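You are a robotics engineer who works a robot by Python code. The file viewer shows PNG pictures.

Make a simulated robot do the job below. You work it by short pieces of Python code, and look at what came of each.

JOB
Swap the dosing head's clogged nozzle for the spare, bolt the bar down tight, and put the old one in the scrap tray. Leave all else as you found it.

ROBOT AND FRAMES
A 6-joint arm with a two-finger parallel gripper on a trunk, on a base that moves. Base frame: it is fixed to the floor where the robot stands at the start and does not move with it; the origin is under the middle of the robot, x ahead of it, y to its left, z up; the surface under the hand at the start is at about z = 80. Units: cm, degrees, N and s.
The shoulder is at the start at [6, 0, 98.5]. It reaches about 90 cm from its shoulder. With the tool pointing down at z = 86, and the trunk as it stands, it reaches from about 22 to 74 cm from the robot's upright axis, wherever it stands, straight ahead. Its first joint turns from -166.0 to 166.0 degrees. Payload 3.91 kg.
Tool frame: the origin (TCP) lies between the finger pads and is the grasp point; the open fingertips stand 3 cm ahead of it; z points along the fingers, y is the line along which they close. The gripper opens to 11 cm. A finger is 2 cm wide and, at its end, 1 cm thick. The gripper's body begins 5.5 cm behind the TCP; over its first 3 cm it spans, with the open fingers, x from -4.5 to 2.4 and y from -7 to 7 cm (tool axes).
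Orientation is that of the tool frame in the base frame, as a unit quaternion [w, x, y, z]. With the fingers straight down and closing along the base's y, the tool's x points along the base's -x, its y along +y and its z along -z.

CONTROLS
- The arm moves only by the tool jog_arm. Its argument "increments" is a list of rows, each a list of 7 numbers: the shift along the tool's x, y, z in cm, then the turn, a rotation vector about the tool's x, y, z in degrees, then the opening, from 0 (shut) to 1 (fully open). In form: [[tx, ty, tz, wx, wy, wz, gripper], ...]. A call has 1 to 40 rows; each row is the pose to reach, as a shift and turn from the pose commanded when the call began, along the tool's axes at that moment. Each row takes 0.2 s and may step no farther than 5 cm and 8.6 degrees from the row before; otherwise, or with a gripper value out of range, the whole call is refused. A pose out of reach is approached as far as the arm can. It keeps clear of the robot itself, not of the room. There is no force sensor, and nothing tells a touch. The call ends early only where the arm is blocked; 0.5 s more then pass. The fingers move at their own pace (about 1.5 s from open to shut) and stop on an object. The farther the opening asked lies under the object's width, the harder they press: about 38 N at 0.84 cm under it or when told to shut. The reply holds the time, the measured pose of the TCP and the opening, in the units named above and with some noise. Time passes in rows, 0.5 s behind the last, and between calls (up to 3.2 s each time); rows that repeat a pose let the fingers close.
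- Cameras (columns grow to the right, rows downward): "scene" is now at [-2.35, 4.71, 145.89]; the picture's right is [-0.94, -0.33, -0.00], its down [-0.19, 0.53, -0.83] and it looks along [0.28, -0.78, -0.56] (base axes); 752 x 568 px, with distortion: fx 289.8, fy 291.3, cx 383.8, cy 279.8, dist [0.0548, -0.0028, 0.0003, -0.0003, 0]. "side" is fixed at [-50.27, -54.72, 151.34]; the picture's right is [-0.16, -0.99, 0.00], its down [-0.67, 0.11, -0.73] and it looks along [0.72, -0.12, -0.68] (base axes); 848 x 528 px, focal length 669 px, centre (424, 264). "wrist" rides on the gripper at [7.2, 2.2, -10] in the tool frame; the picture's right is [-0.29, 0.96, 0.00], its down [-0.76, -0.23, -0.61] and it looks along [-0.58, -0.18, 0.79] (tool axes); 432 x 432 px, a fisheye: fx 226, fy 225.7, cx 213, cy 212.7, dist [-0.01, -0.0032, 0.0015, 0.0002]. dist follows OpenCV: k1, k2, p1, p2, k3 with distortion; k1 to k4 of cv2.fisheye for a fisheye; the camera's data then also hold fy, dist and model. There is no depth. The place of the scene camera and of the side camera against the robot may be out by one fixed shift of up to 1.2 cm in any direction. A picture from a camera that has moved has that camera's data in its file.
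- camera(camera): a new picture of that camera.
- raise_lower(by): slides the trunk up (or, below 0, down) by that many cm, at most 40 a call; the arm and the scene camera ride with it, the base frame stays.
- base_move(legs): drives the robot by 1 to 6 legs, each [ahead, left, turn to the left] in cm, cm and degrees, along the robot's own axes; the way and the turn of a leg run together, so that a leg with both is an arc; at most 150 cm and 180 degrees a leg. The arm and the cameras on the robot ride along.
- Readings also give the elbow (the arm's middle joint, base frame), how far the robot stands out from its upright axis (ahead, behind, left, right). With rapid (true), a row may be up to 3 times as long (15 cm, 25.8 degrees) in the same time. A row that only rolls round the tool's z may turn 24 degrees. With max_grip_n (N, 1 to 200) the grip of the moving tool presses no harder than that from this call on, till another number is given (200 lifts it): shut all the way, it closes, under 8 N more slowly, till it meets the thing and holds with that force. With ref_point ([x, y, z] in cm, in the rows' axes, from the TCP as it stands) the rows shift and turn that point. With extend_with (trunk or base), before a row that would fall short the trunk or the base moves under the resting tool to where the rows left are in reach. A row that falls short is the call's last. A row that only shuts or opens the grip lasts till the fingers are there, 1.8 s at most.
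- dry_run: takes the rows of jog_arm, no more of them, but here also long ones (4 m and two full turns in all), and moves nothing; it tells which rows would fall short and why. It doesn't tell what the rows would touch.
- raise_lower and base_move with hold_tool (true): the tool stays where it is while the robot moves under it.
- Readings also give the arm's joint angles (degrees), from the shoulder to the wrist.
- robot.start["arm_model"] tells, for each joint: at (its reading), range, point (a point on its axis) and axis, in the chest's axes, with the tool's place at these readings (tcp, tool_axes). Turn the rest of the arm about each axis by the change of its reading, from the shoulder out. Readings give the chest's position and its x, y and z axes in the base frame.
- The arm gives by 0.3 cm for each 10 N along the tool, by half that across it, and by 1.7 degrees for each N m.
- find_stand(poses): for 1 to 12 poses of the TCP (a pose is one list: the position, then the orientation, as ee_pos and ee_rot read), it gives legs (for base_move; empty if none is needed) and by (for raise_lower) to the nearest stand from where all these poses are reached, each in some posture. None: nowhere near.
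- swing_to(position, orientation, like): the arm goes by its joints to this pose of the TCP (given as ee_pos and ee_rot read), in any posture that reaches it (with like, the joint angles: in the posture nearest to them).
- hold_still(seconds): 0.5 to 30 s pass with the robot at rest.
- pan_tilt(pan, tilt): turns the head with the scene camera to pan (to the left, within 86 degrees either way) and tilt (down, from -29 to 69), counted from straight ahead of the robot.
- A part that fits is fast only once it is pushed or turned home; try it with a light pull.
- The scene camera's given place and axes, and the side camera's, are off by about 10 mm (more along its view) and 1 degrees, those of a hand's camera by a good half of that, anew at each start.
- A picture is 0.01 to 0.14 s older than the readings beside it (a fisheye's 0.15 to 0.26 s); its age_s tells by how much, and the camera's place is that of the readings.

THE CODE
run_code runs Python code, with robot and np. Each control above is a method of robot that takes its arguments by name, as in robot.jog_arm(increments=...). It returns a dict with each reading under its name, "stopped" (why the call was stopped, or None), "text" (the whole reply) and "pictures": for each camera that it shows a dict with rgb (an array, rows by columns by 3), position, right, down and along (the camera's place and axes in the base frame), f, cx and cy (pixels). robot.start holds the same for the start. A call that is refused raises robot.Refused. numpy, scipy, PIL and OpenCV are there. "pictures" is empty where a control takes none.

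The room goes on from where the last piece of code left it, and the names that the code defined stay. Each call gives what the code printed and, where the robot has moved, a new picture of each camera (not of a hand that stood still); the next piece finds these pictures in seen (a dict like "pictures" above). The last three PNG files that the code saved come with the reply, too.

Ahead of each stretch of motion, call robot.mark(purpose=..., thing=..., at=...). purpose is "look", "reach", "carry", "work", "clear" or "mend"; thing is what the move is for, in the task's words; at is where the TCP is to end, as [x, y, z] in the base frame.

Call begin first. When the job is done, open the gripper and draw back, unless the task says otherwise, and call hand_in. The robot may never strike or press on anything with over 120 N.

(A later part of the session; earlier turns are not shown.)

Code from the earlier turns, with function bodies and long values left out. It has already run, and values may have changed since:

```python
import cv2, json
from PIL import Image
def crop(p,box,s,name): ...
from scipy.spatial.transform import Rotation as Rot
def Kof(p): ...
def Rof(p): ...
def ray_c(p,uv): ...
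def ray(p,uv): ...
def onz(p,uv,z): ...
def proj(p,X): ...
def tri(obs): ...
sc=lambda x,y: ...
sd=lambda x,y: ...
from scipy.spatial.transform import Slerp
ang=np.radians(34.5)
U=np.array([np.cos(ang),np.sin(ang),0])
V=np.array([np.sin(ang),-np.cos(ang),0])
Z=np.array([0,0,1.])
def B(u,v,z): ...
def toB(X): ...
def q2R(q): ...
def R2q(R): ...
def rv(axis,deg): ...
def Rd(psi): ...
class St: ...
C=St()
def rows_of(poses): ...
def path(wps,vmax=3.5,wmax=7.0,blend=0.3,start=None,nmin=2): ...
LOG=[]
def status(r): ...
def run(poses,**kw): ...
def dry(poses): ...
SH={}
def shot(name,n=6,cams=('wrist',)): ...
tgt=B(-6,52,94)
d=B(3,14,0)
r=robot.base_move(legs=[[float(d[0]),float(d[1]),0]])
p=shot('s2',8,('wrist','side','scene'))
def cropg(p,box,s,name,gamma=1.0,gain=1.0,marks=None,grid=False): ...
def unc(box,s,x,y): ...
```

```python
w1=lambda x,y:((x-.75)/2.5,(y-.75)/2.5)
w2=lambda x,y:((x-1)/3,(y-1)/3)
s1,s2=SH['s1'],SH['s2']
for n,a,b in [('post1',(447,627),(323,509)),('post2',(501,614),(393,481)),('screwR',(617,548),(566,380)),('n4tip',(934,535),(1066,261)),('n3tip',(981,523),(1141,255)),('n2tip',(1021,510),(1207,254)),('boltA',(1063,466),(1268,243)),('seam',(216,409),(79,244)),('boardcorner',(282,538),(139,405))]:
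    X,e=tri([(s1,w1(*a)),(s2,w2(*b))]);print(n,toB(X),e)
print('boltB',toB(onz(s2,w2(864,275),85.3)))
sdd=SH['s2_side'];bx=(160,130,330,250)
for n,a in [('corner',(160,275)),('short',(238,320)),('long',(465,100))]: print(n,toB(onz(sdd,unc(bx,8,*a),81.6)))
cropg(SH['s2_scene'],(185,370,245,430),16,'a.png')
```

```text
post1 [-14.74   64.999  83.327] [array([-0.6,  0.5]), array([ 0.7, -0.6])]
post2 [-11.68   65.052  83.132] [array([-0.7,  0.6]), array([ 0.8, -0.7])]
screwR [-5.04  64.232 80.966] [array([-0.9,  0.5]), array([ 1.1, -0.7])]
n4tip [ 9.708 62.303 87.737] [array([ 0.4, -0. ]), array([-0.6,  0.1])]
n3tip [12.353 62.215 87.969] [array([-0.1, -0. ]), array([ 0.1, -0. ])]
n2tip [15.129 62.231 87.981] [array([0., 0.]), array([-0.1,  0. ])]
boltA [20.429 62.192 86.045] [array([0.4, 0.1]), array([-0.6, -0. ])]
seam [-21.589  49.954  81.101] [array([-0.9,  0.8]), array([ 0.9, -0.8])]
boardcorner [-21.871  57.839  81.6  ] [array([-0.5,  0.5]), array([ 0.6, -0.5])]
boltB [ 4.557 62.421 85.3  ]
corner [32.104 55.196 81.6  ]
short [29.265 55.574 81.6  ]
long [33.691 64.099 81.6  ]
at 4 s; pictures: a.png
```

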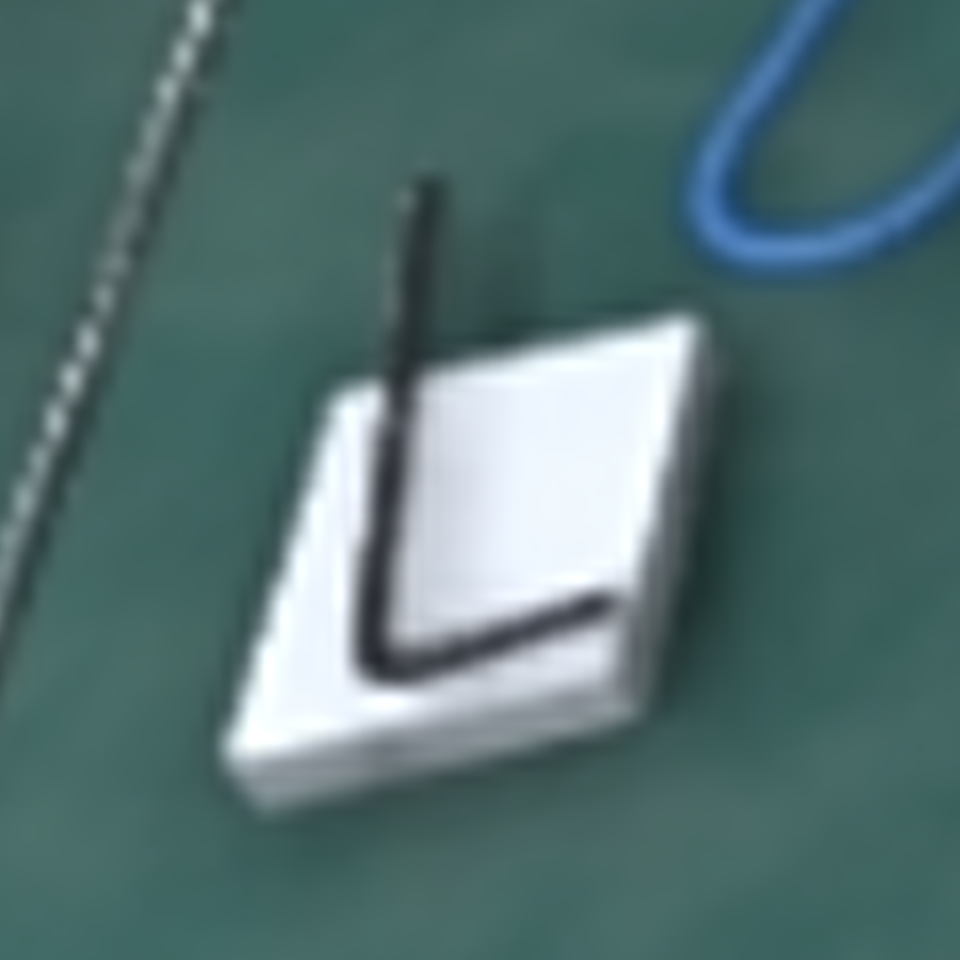

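```python
sn=SH['s2_scene'];bs=(185,370,245,430)
for n,a,b in [('corner',(160,275),(372,672)),('short',(238,320),(615,600)),('long',(465,100),(425,175)),('blk1',(92,262),(225,745)),('blk2',(215,347),(612,675)),('blk3',(442,243),(697,317))]:
    X,e=tri([(sdd,unc(bx,8,*a)),(sn,unc(bs,16,*b))]);print(n,toB(X),e)
robot.mark(purpose='reach',thing='hex key',at=list(B(32,62,88)))
r=run(path([(B(2.8,68.2,87.0),Rd(124.5),0.5)],vmax=3))
p=shot('s3',10,('wrist','side'))
cropg(p,(0,0,432,300),3,'a.png')
```

```text
corner [31.757 55.855 82.682] [array([ 2.8, -5.6]), array([1. , 5.2])]
short [28.74  56.11  82.754] [array([ 2.6, -5.3]), array([1. , 4.8])]
long [32.673 64.312 83.123] [array([ 2.2, -5.2]), array([1. , 4.3])]
blk1 [33.352 55.088 82.73 ] [array([ 3. , -6.1]), array([1.1, 5.8])]
blk2 [28.82  55.406 82.217] [array([ 2.5, -4.8]), array([0.9, 4.4])]
blk3 [28.569 61.079 82.499] [array([ 2.2, -4.9]), array([0.9, 4. ])]
t 5.9 stop None | uvz [ 2.684 68.339 87.05 ] err [-0.116  0.139  0.05 ] rot err [ 0.1  -0.05 -0.19] grip 5.5 q [61.2, 44.3, 0.0, 75.0, 0.0, 60.8, -5.6]
at 6 s; pictures: scene, wrist, side, a.png
```

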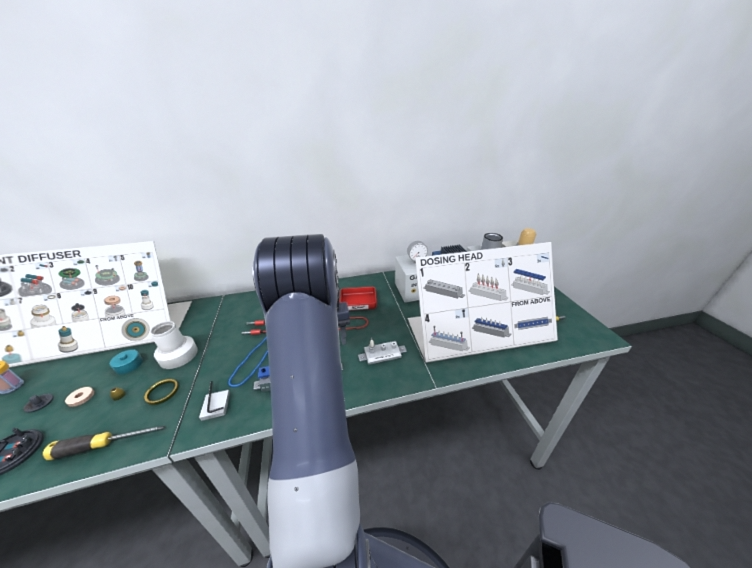

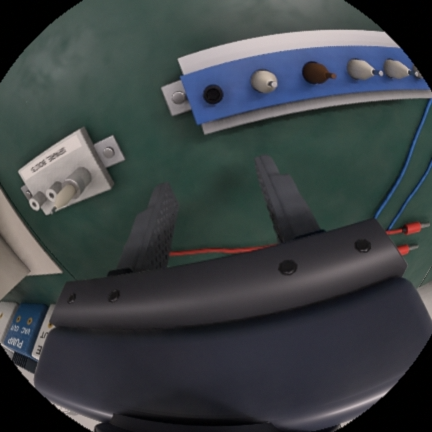

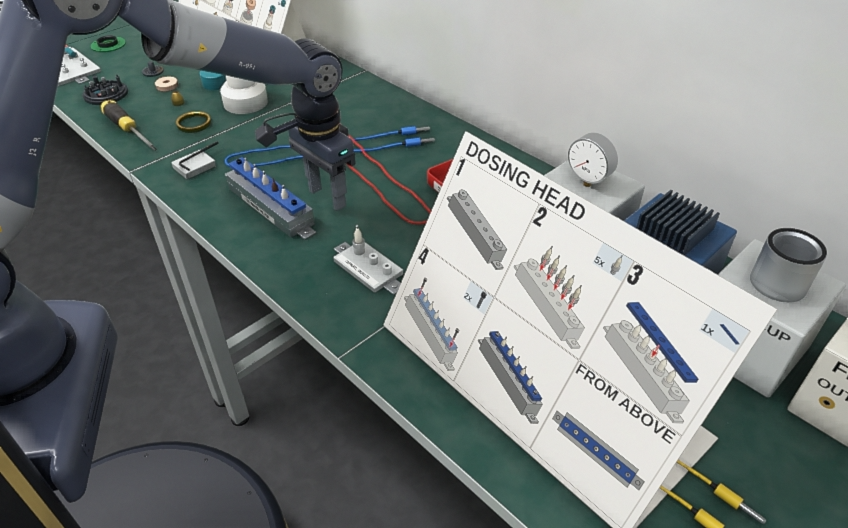

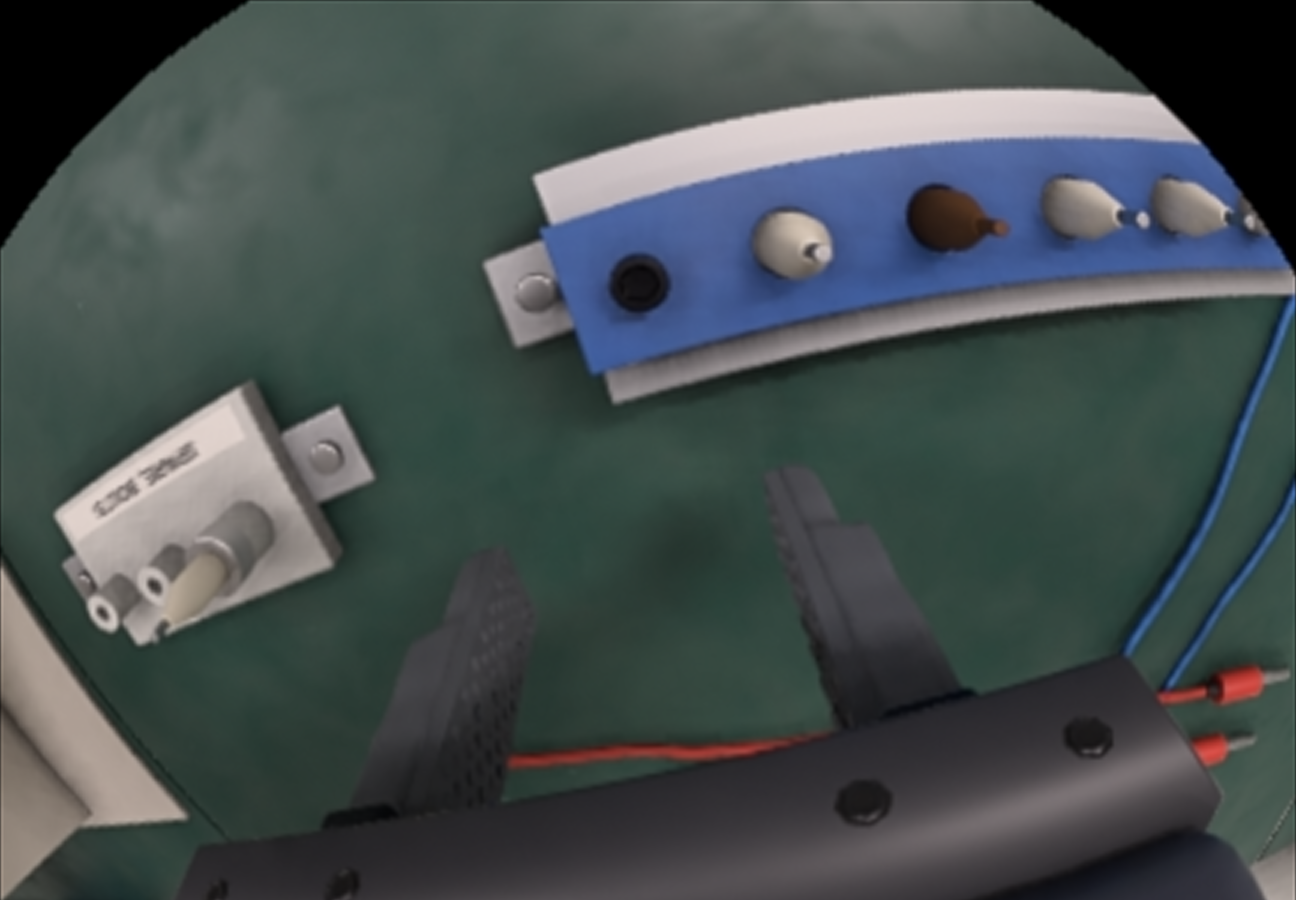

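```python
def ortho(p,c,half,z,s=400,name=None,gamma=1,lo=0,hi=255,marks=None,grid=None):
    """top view: u to the LEFT-> we draw u right, v down (true top view). s px/cm"""
    hu,hv=(half,half) if np.isscalar(half) else half
    us=c[0]+np.arange(-hu,hu,1/s); vs=c[1]+np.arange(-hv,hv,1/s)
    uu,vv=np.meshgrid(us,vs); X=uu[...,None]*U+vv[...,None]*V+z*Z
    q=proj(p,X.reshape(-1,3)).reshape(*uu.shape,2).astype(np.float32)
    b=cv2.remap(p['f32'],q[...,0],q[...,1],cv2.INTER_CUBIC)
    raw=b
    b=np.ascontiguousarray((np.clip((b-lo)/(hi-lo),0,1)**gamma*255).astype(np.uint8))
    if grid:
        for u in np.arange(np.ceil(us[0]/grid)*grid,us[-1],grid):
            for v in np.arange(np.ceil(vs[0]/grid)*grid,vs[-1],grid):
                cv2.drawMarker(b,(int(round((u-us[0])*s)),int(round((v-vs[0])*s))),(0,255,0),cv2.MARKER_CROSS,5,1)
            cv2.putText(b,'%.1f'%u,(int((u-us[0])*s)-10,12),0,0.4,(255,255,0),1)
        for v in np.arange(np.ceil(vs[0]/grid)*grid,vs[-1],grid): cv2.putText(b,'%.1f'%v,(0,int((v-vs[0])*s)+4),0,0.4,(255,255,0),1)
    if marks is not None:
        for m in marks:
            m=np.array(m,float)
            if m.ndim==1: cv2.drawMarker(b,(int(round((m[0]-us[0])*s)),int(round((m[1]-vs[0])*s))),(255,0,0),cv2.MARKER_CROSS,11,1)
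            else: cv2.polylines(b,[np.round((m[:,:2]-[us[0],vs[0]])*s*16).astype(np.int32)],False,(255,255,0),1,cv2.LINE_AA,4)
    if name: Image.fromarray(b).save(name)
    return b,raw
p=shot('s3',40)
c=toB(onz(p,w2(640,284),85.7));print(c)
ortho(p,c,0.7,85.7,600,'a.png',lo=5,hi=60)
cropg(SH['s3_side'],(320,215,410,300),12,None)
q=shot('s3',6,('scene',))
cropg(q,(325,270,400,330),14,'b.png')
```

```text
[ 4.533 62.673 85.7  ]
at 6 s; pictures: a.png, b.png
```

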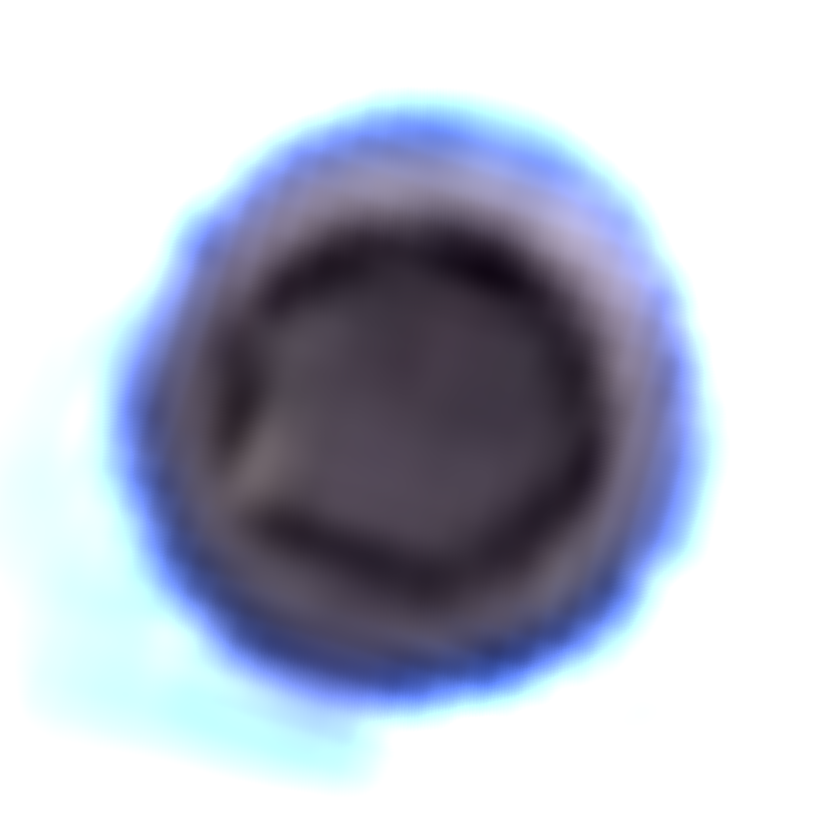

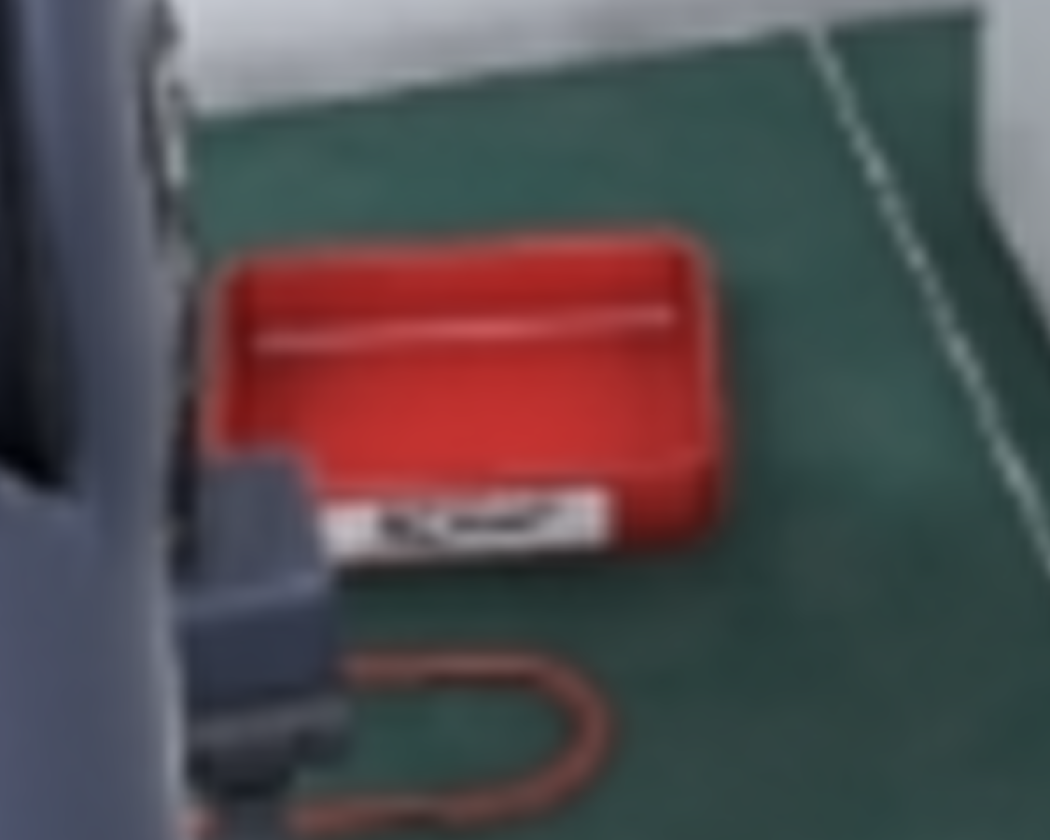

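```python
robot.mark(purpose='reach',thing='hex key',at=list(B(32,62,88)))
r=run(path([(B(18.6,68.2,87.0),Rd(124.5),0.3)],vmax=3.5))
p=shot('s4',40); shot('s4',6,('side','scene'))
cropg(p,(0,0,432,300),3,'a.png')
c=toB(onz(p,w2(640,284),85.7));print(c)
ortho(p,c,0.8,85.7,500,'b.png',lo=5,hi=60)
```

```text
t 7.5 stop None | uvz [18.61  68.207 87.09 ] err [0.01  0.007 0.09 ] rot err [ 0.3  -0.16 -0.19] grip 3.27 q [43.5, 45.4, 0.0, 72.9, -0.2, 62.0, 12.2]
[20.42  62.483 85.7  ]
at 7 s; pictures: scene, wrist, side, a.png, b.png
```

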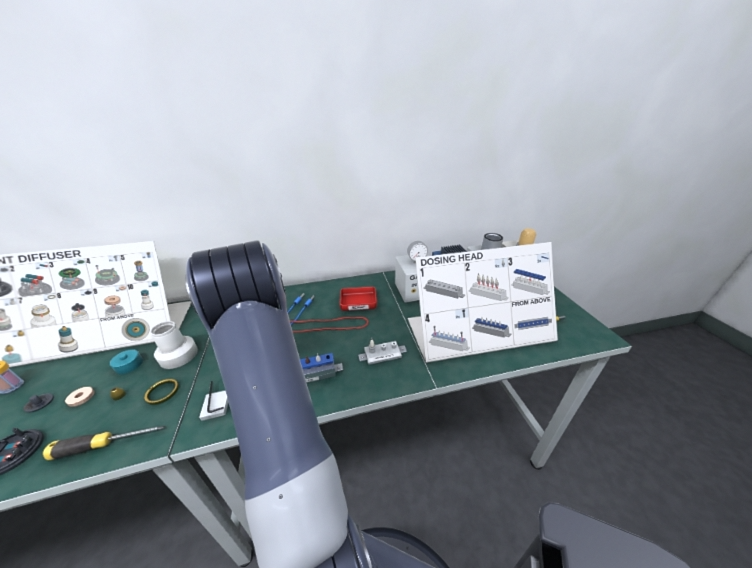

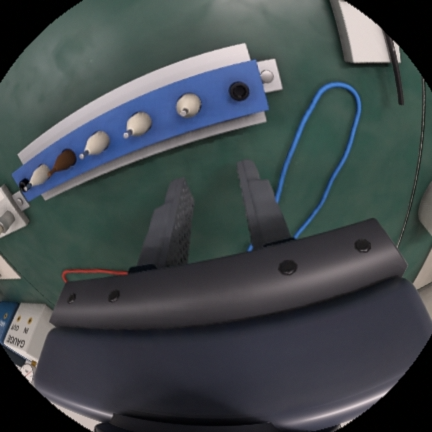

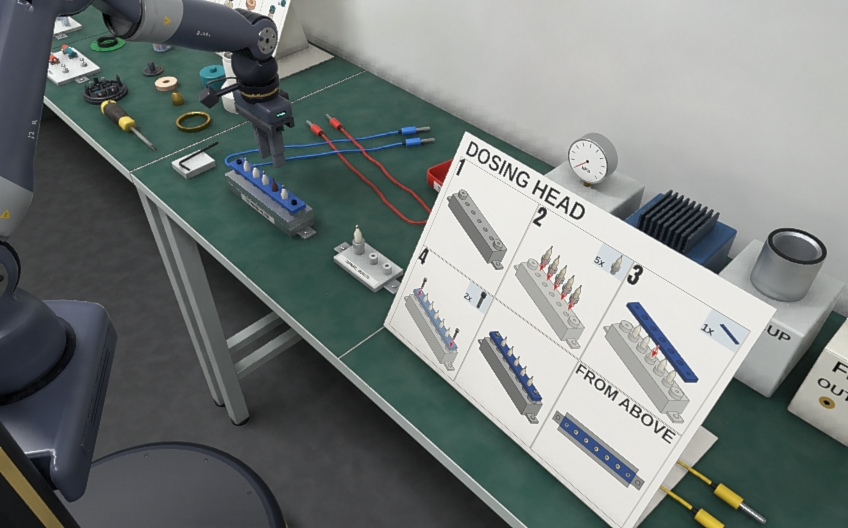

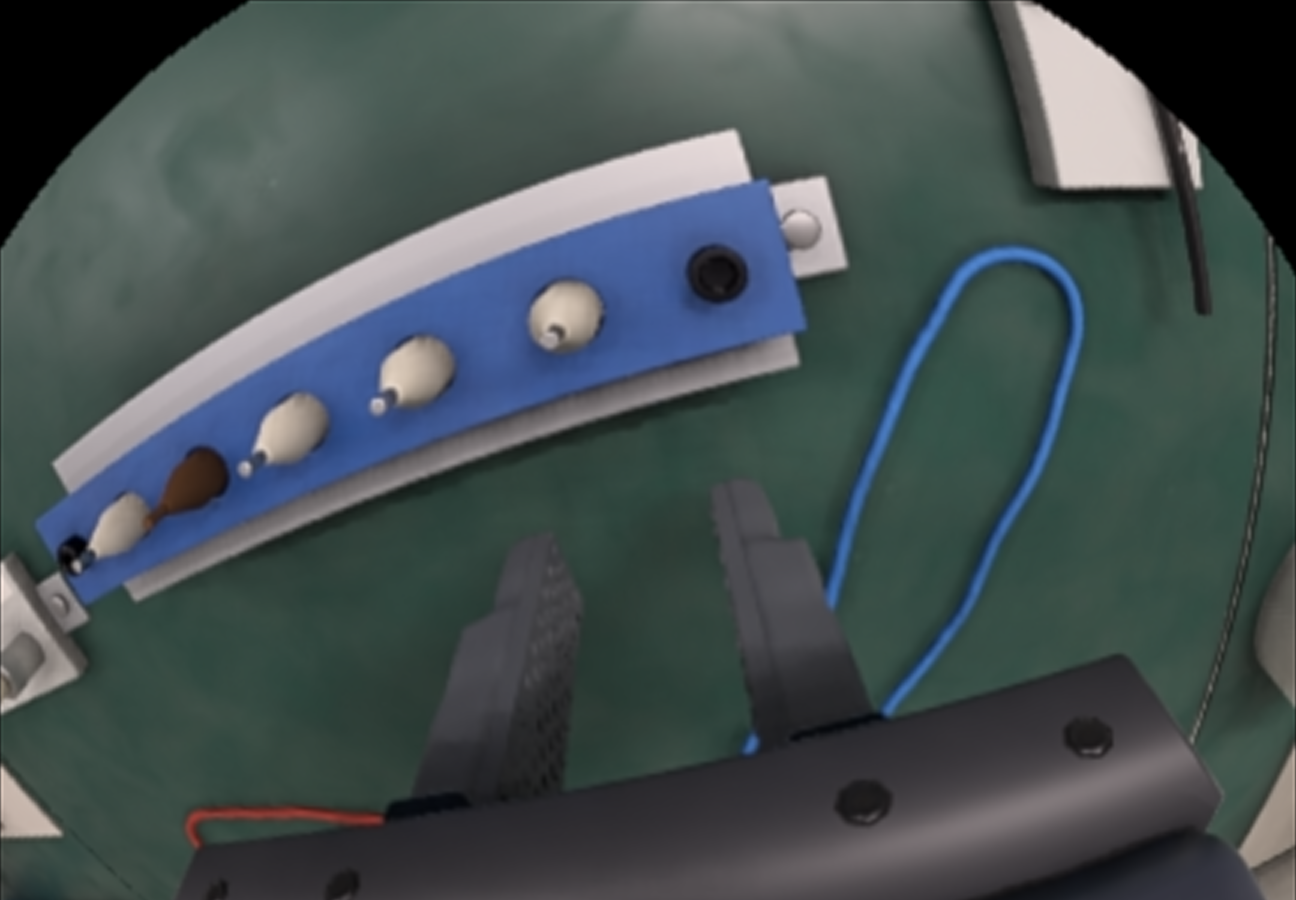

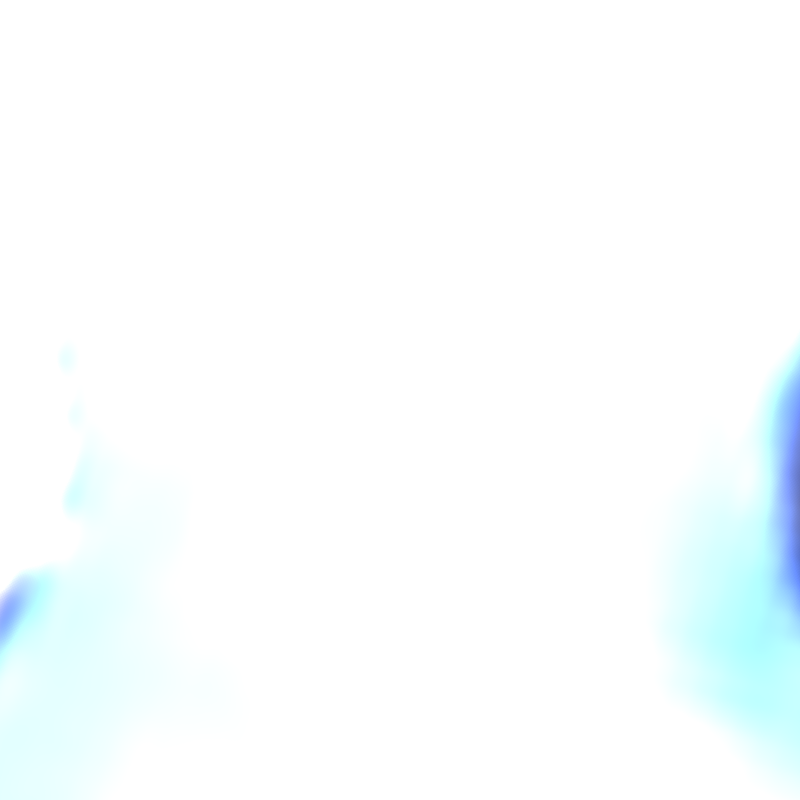

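```python
s3,s4=SH['s3'],SH['s4']
c=toB(onz(s4,w2(717,273),85.7));print(c)
ortho(s4,c,0.7,85.7,600,'b.png',lo=5,hi=60)
for n,a,b,c_ in [('n5tip',(978,271),(819,254),(77,566)),('n4tip',(1066,261),(1000,229),(148,524)),('n3tip',(1141,255),(1142,219),(245,469)),('n2tip',(1207,254),(1250,226),(378,406)),('barB1',(801,233),(540,230),(36,524)),('barB2',(825,326),(591,374),(84,604)),('bodyB1',(781,196),(533,175),(52,463)),('bodyB2',(820,352),(615,403),(135,601)),('screwB',(749,274),(535,292),(58,604))]:
    X,e=tri([(s2,w2(*a)),(s3,w2(*b)),(s4,w2(*c_))]);print(n,toB(X),e)
for k in ['s1','s2','s3','s4']:
    p=SH[k]; print(k,p['eR'].T@(p['position']-p['ee']), np.degrees(Rot.from_matrix((SH['s1']['eR'].T@Rof(SH['s1'])).T@(p['eR'].T@Rof(p))).as_rotvec()))
cropg(s4,(130,140,300,290),7,'a.png',0.6)
```

```text
[21.664 62.64  85.7  ]
n5tip [ 7.232 62.62  87.115] [array([-0.1,  2.1]), array([ 0.5, -1.7]), array([-0.6, -1.3])]
n4tip [10.179 62.631 87.112] [array([0.3, 2.3]), array([-0.1, -1.6]), array([-0.7, -1.9])]
n3tip [13.109 62.601 87.083] [array([0.5, 2.2]), array([-0.6, -1.3]), array([-0.8, -2.2])]
n2tip [16.054 62.633 87.092] [array([0.4, 2.2]), array([-0.5, -2.1]), array([-0.5, -1.8])]
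barB1 [ 3.164 61.201 84.658] [array([0.4, 2.7]), array([-0.1, -1.4]), array([-0.8, -1.7])]
barB2 [ 3.199 64.044 84.779] [array([0.2, 2.5]), array([ 0.3, -1.9]), array([-0.7, -1.3])]
bodyB1 [ 3.182 60.046 82.996] [array([0.1, 2. ]), array([ 0.2, -1.2]), array([-0.6, -1.1])]
bodyB2 [ 3.221 65.238 83.057] [array([0.1, 1.7]), array([ 0.4, -1.3]), array([-0.5, -0.8])]
screwB [ 2.027 62.668 84.481] [array([8.6, 7.4]), array([-8.5,  8.7]), array([ -4.1, -11.7])]
s1 [ 7.066  2.239 -9.88 ] [0. 0. 0.]
s2 [  6.89    2.145 -10.14 ] [ 0.218  0.018 -0.037]
s3 [ 7.041  2.241 -9.98 ] [ 0.216  0.074 -0.018]
s4 [ 7.115  2.237 -9.869] [ 0.033 -0.071 -0.015]
at 7 s; pictures: b.png, a.png
```

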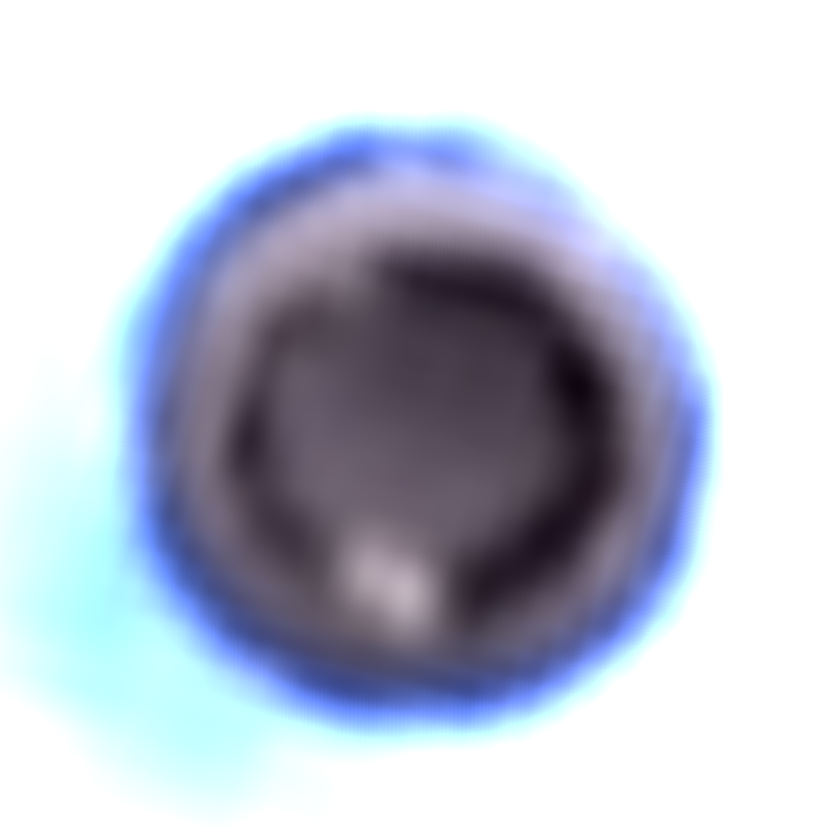

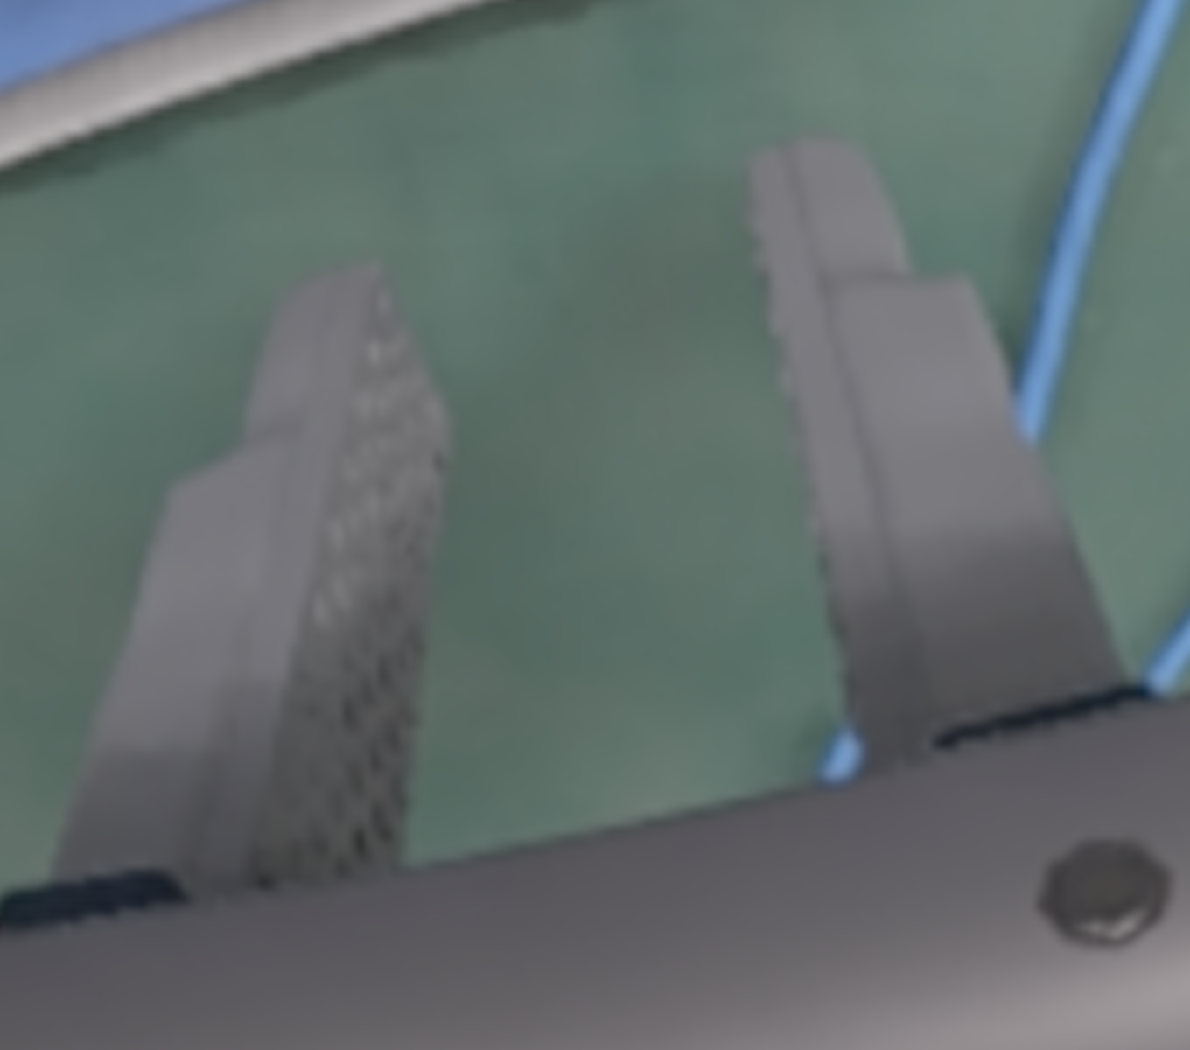

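```python
for k in ['s0','s1','s2','s3','s4']:
    p=SH[k]; print(k,'cam',toB(p['position']),'ee',toB(p['ee']),'cmd',toB(p['cp']),'cam in cmd',p['cR'].T@(p['position']-p['cp']),np.degrees(Rot.from_matrix(p['cR'].T@Rof(p)@(SH['s0']['cR'].T@Rof(SH['s0'])).T).as_rotvec()))
for r in LOG: 
    p=r['pictures']['wrist']; print(toB(p['position']),p['age_s'],p['along'],r['chest position'],r['robot x, y, heading'])
print(SH['s4']['along'],SH['s4']['age_s'])
Rtc0=SH['s0']['cR'].T@Rof(SH['s0']);print(Rtc0)
def toolcam(p,t=(7.2,2.2,-10),R=None):
    R=Rtc0 if R is None else R
    q=dict(p); q['position']=np.array(t,float); q['right'],q['down'],q['along']=R.T; return q
tc=toolcam(s4)
w=3.3/2
mk=[]
for sg in (1,-1):
    mk.append(proj(tc,[(1,sg*w,-5),(1,sg*w,0),(1,sg*w,3),(-1,sg*w,3),(-1,sg*w,0),(-1,sg*w,-5)]))
    mk.append(proj(tc,[(1,sg*w,3),(1,sg*(w+1),3),(1,sg*(w+1),0)]))
cropg(s4,(130,140,300,290),7,'a.png',0.6,marks=mk)
```

```text
s0 cam [-28.468  43.046 107.15 ] ee [-23.798  48.804  97.14 ] cmd [-23.798  48.804  97.14 ] cam in cmd [  7.11   2.1  -10.01] [0. 0. 0.]
s1 cam [ -3.707  44.994 103.93 ] ee [-5.942 52.06  94.05 ] cmd [-6. 52. 94.] cam in cmd [ 7.006  2.293 -9.93 ] [-0.108 -0.078  0.192]
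s2 cam [ -0.861  58.914 104.2  ] ee [-3.019 65.815 94.07 ] cmd [-3.019 65.815 94.07 ] cam in cmd [  6.89    2.145 -10.14 ] [-0.009  0.182 -0.042]
s3 cam [ 4.958 61.323 97.04 ] ee [ 2.684 68.339 87.05 ] cmd [ 2.8 68.2 87. ] cam in cmd [  6.877   2.158 -10.04 ] [-0.009  0.264  0.132]
s4 cam [20.899 61.152 96.99 ] ee [18.61  68.207 87.09 ] cmd [18.6 68.2 87. ] cam in cmd [ 7.048  2.299 -9.99 ] [0.259 0.326 0.223]
Traceback (most recent call last):
  File "code12", line 5, in <module>
    p=r['pictures']['wrist']; print(toB(p['position']),p['age_s'],p['along'],r['chest position'],r['robot x, y, heading'])
      ~~~~~~~~~~~~~^^^^^^^^^
KeyError: 'wrist'
at 7 s; pictures: none, as the robot has not moved
```

```python
print(seen.keys())
for k in seen: print(k,seen[k]['position'],seen[k]['along'],seen[k]['age_s'])
for i in range(2):
    p=robot.camera(camera='wrist')['pictures']['wrist'];print(repr(p['position']),p['along'],p['age_s'])
print(SH['s4']['position'],SH['s4']['along'])
d=robot.dry_run(increments=[[0,0,0,0,0,0,0.3]]);print(d)
Rtc0=SH['s0']['cR'].T@Rof(SH['s0']);print(Rtc0)
def toolcam(p,t=(7.2,2.2,-10),R=None):
    R=Rtc0 if R is None else R
    q=dict(p); q['position']=np.array(t,float); q['right'],q['down'],q['along']=R.T; return q
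tc=toolcam(s4)
w=3.3/2
mk=[]
for sg in (1,-1):
    mk.append(proj(tc,[(1,sg*w,-5),(1,sg*w,0),(1,sg*w,3),(-1,sg*w,3),(-1,sg*w,0),(-1,sg*w,-5)]))
    mk.append(proj(tc,[(1,sg*w,3),(1,sg*(w+1),3),(1,sg*(w+1),0)]))
cropg(s4,(130,140,300,290),7,'a.png',0.6,marks=mk)
for r in LOG: print(r['ee_pos'],r['ee_rot'],r['chest position'],r['chest axes'],r['robot x, y, heading'])
```

```text
dict_keys(['scene', 'wrist', 'side'])
scene [  8.09  -5.15 145.89] [ 0.274 -0.779 -0.564] 0.024
wrist [ 51.86 -38.56  96.99] [ 0.177 -0.579 -0.796] 0.218
side [-50.27 -54.72 151.34] [ 0.723 -0.12  -0.68 ] 0.039
array([ 51.86, -38.56,  96.99]) [ 0.177 -0.579 -0.796] 0.218
array([ 51.86, -38.56,  96.99]) [ 0.177 -0.579 -0.796] 0.218
[ 51.86 -38.56  96.99] [ 0.177 -0.579 -0.796]
{'stopped': None, 'text': 'every row is in reach', 'every row is in reach': '', 'pictures': {}}
[[-0.29  -0.759 -0.583]
 [ 0.957 -0.23  -0.176]
 [-0.    -0.609  0.793]]
[24.59, -46.27, 94.05] [0.001, 0.467, 0.884, 0.001] [0.09, -0.13, 98.45] [[1.0, 0.0, -0.0001], [0.0, 1.0, 0.0007], [0.0001, -0.0007, 1.0]] [0.12, -0.13, -0.1]
[40.92, -54.8, 87.05] [-0.001, 0.467, 0.884, 0.0] [10.36, -10.01, 98.39] [[1.0, 0.0, -0.0003], [0.0, 1.0, 0.0007], [0.0003, -0.0007, 1.0]] [10.11, -10.1, 0.3]
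[53.97, -45.67, 87.09] [-0.003, 0.467, 0.884, 0.0] [10.4, -9.99, 98.39] [[1.0, -0.0001, -0.0007], [0.0001, 1.0, 0.0004], [0.0007, -0.0004, 1.0]] [10.11, -10.1, 0.3]
at 7 s; pictures: scene, wrist, side, a.png
```

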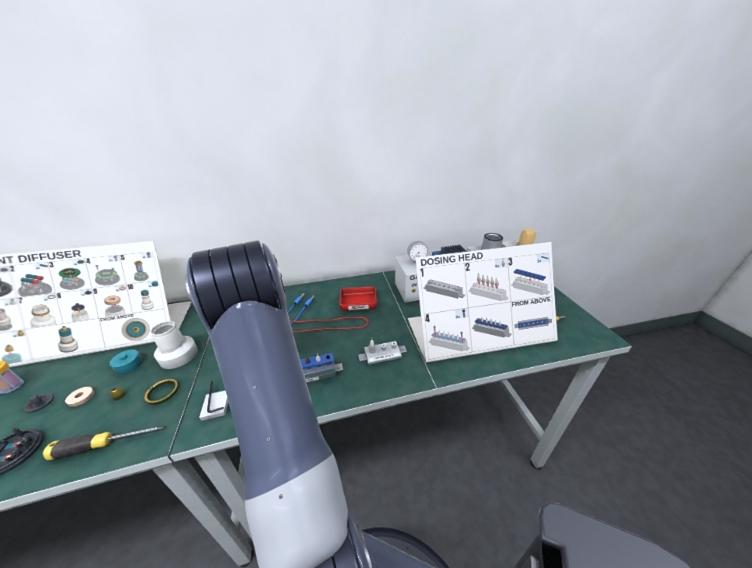

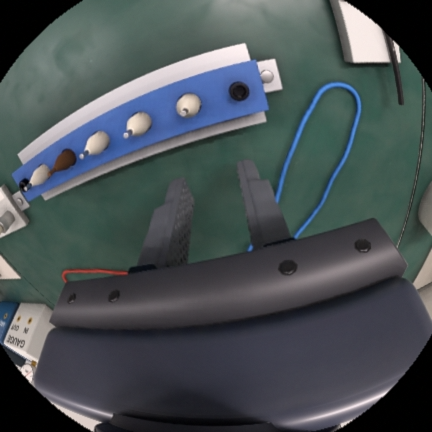

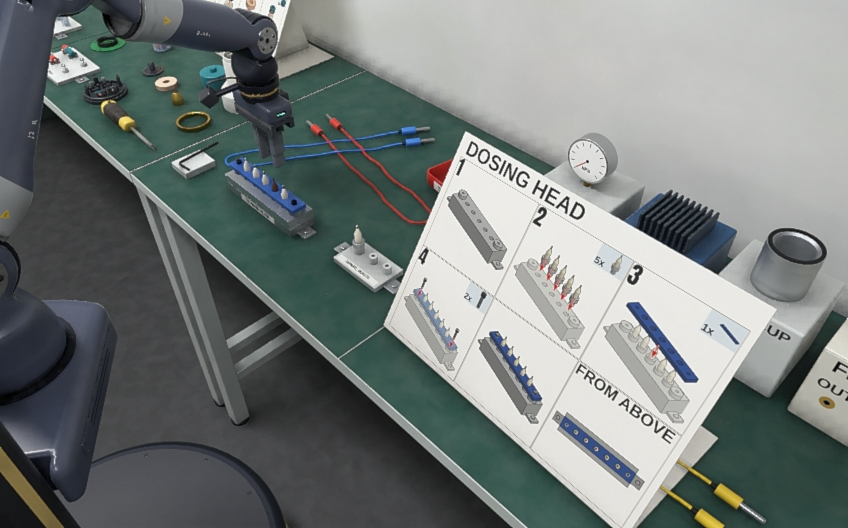

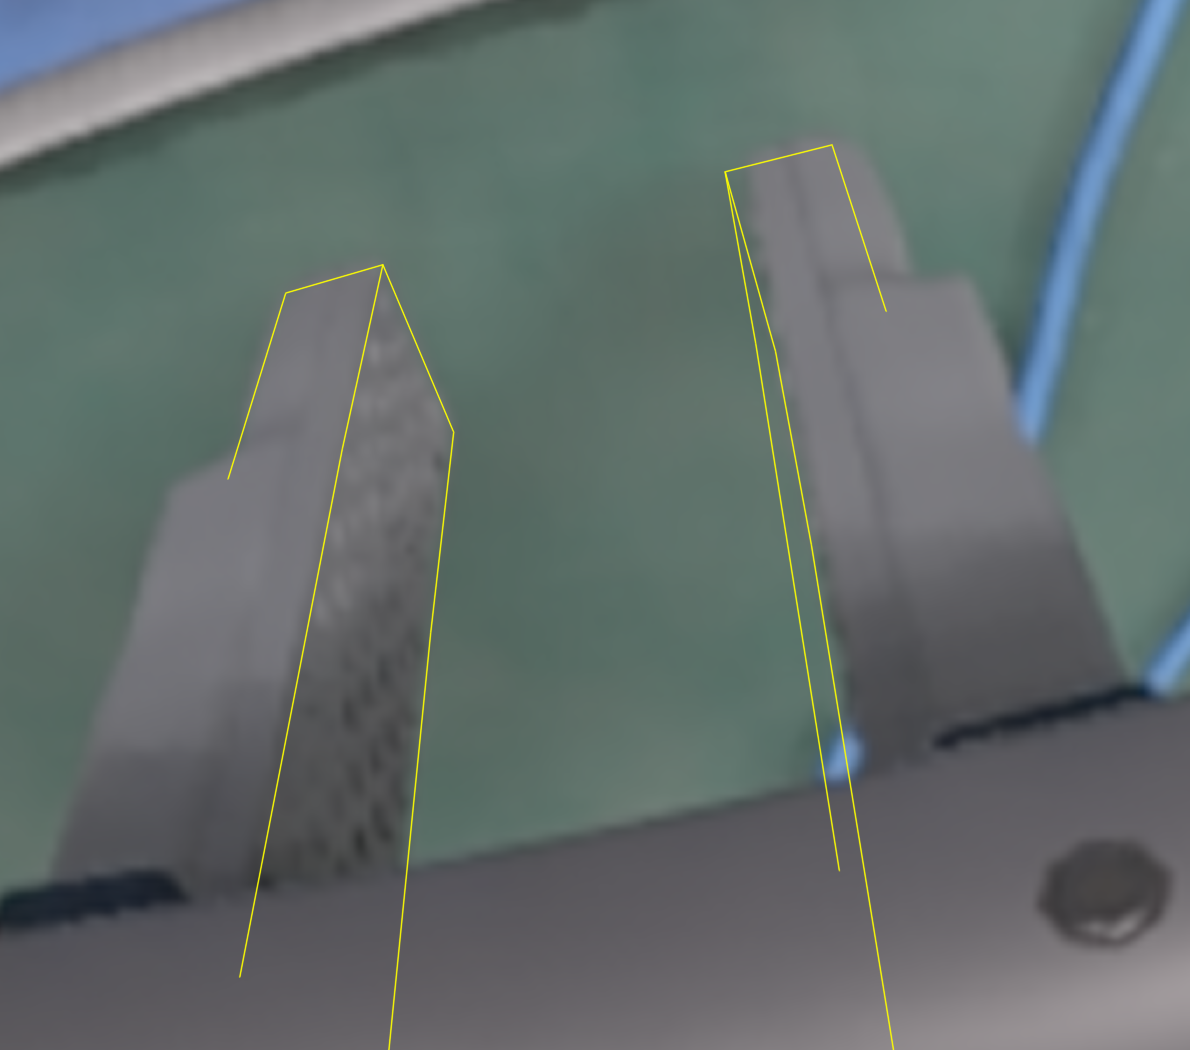

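```python
n=shot('tmp',20)
print(n['position'],n['age_s'],np.abs(n['f32']-s4['f32']).mean(),np.abs(n['f32']-s4['f32']).max())
ims=[]
for k in ['s0','s1','s2','s3']:
    p=SH[k]; w=p['grip']/2; mk=[]
    for sg in (1,-1):
        zz=np.linspace(-5,3,9)
        mk.append(proj(tc,[(1,sg*w,z) for z in zz]+[(-1,sg*w,z) for z in zz[::-1]]))
        mk.append(proj(tc,[(1,sg*w,3),(1,sg*(w+1),3),(1,sg*(w+1),0)]))
    ims.append(cropg(p,(70,135,390,285),4,None,0.6,marks=mk))
Image.fromarray(np.vstack(ims[:2])).save('a.png');Image.fromarray(np.vstack(ims[2:])).save('b.png')
```

```text
[ 51.86 -38.56  96.99] 0.218 0.8811754 3.074997
at 7 s; pictures: a.png, b.png
```

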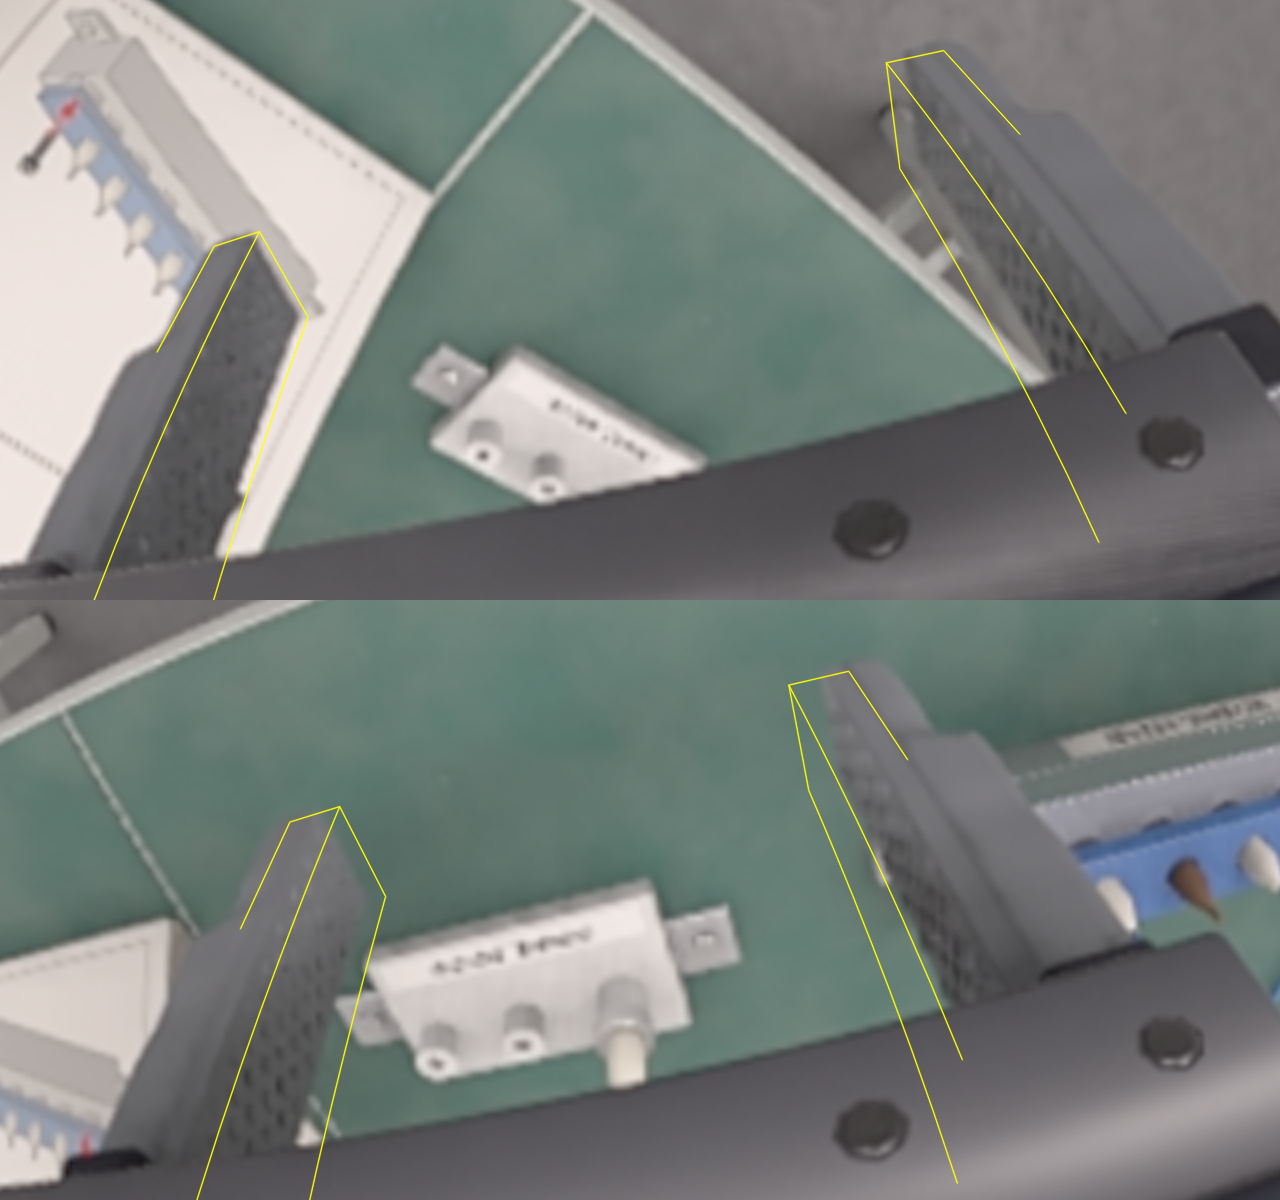

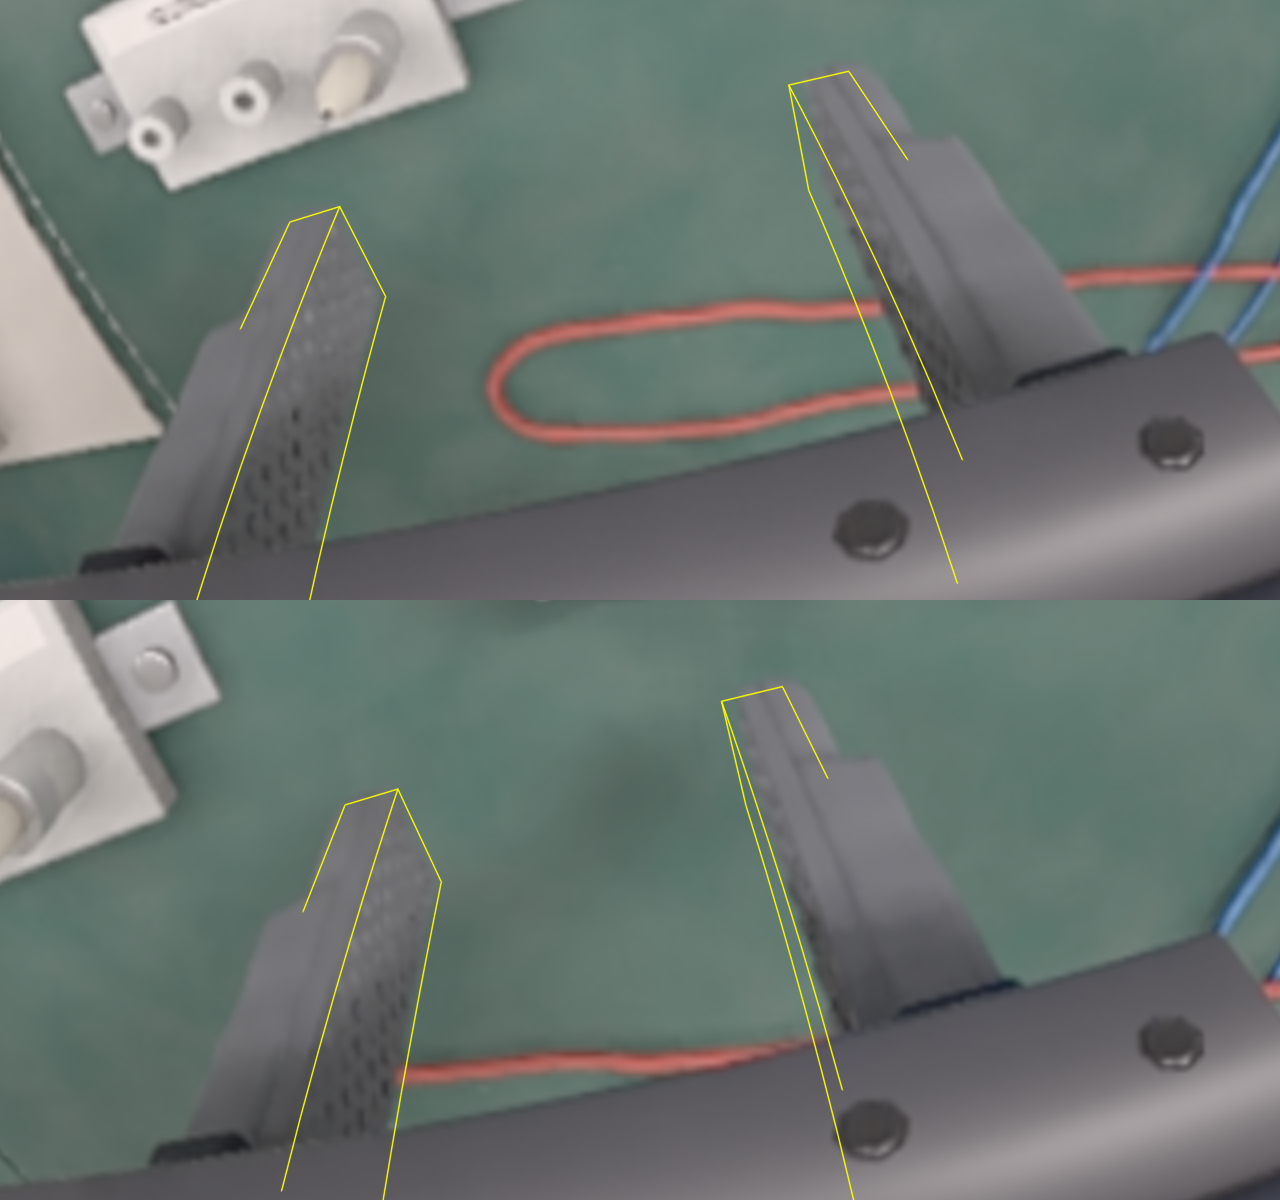

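```python
r=robot.hold_still(seconds=0.5);status(r)
p=shot('s4b',40)
print(toB(p['position']),p['along'],p['age_s'])
def shiftest(a,b,box):
    x0,y0,x1,y1=box
    ga=a['f32'].mean(2)[y0:y1,x0:x1];gb=b['f32'].mean(2)[y0:y1,x0:x1]
    M=np.eye(2,3,dtype=np.float32)
    cc,M=cv2.findTransformECC(ga,gb,M,cv2.MOTION_TRANSLATION,(3,100,1e-6),None,1);return M[:,2]
print(shiftest(s4,p,(170,40,290,130)),shiftest(s4,p,(20,110,160,190)),shiftest(s4,p,(232,155,275,215)),shiftest(s4,p,(145,175,200,240)))
```

```text
t 8.0 stop None | uvz [18.569 68.215 87.08 ] err [-0.031  0.015  0.08 ] rot err [ 0.36 -0.06 -0.04] grip 3.27 q [43.6, 45.4, 0.0, 72.9, 0.0, 61.9, 12.1]
[20.726 61.227 97.07 ] [ 0.179 -0.577 -0.797] 0.228
[-11.464   2.349] [-7.711  3.442] [-2.933 -7.07 ] [0.036 0.017]
at 8 s; pictures: scene, wrist, side
```

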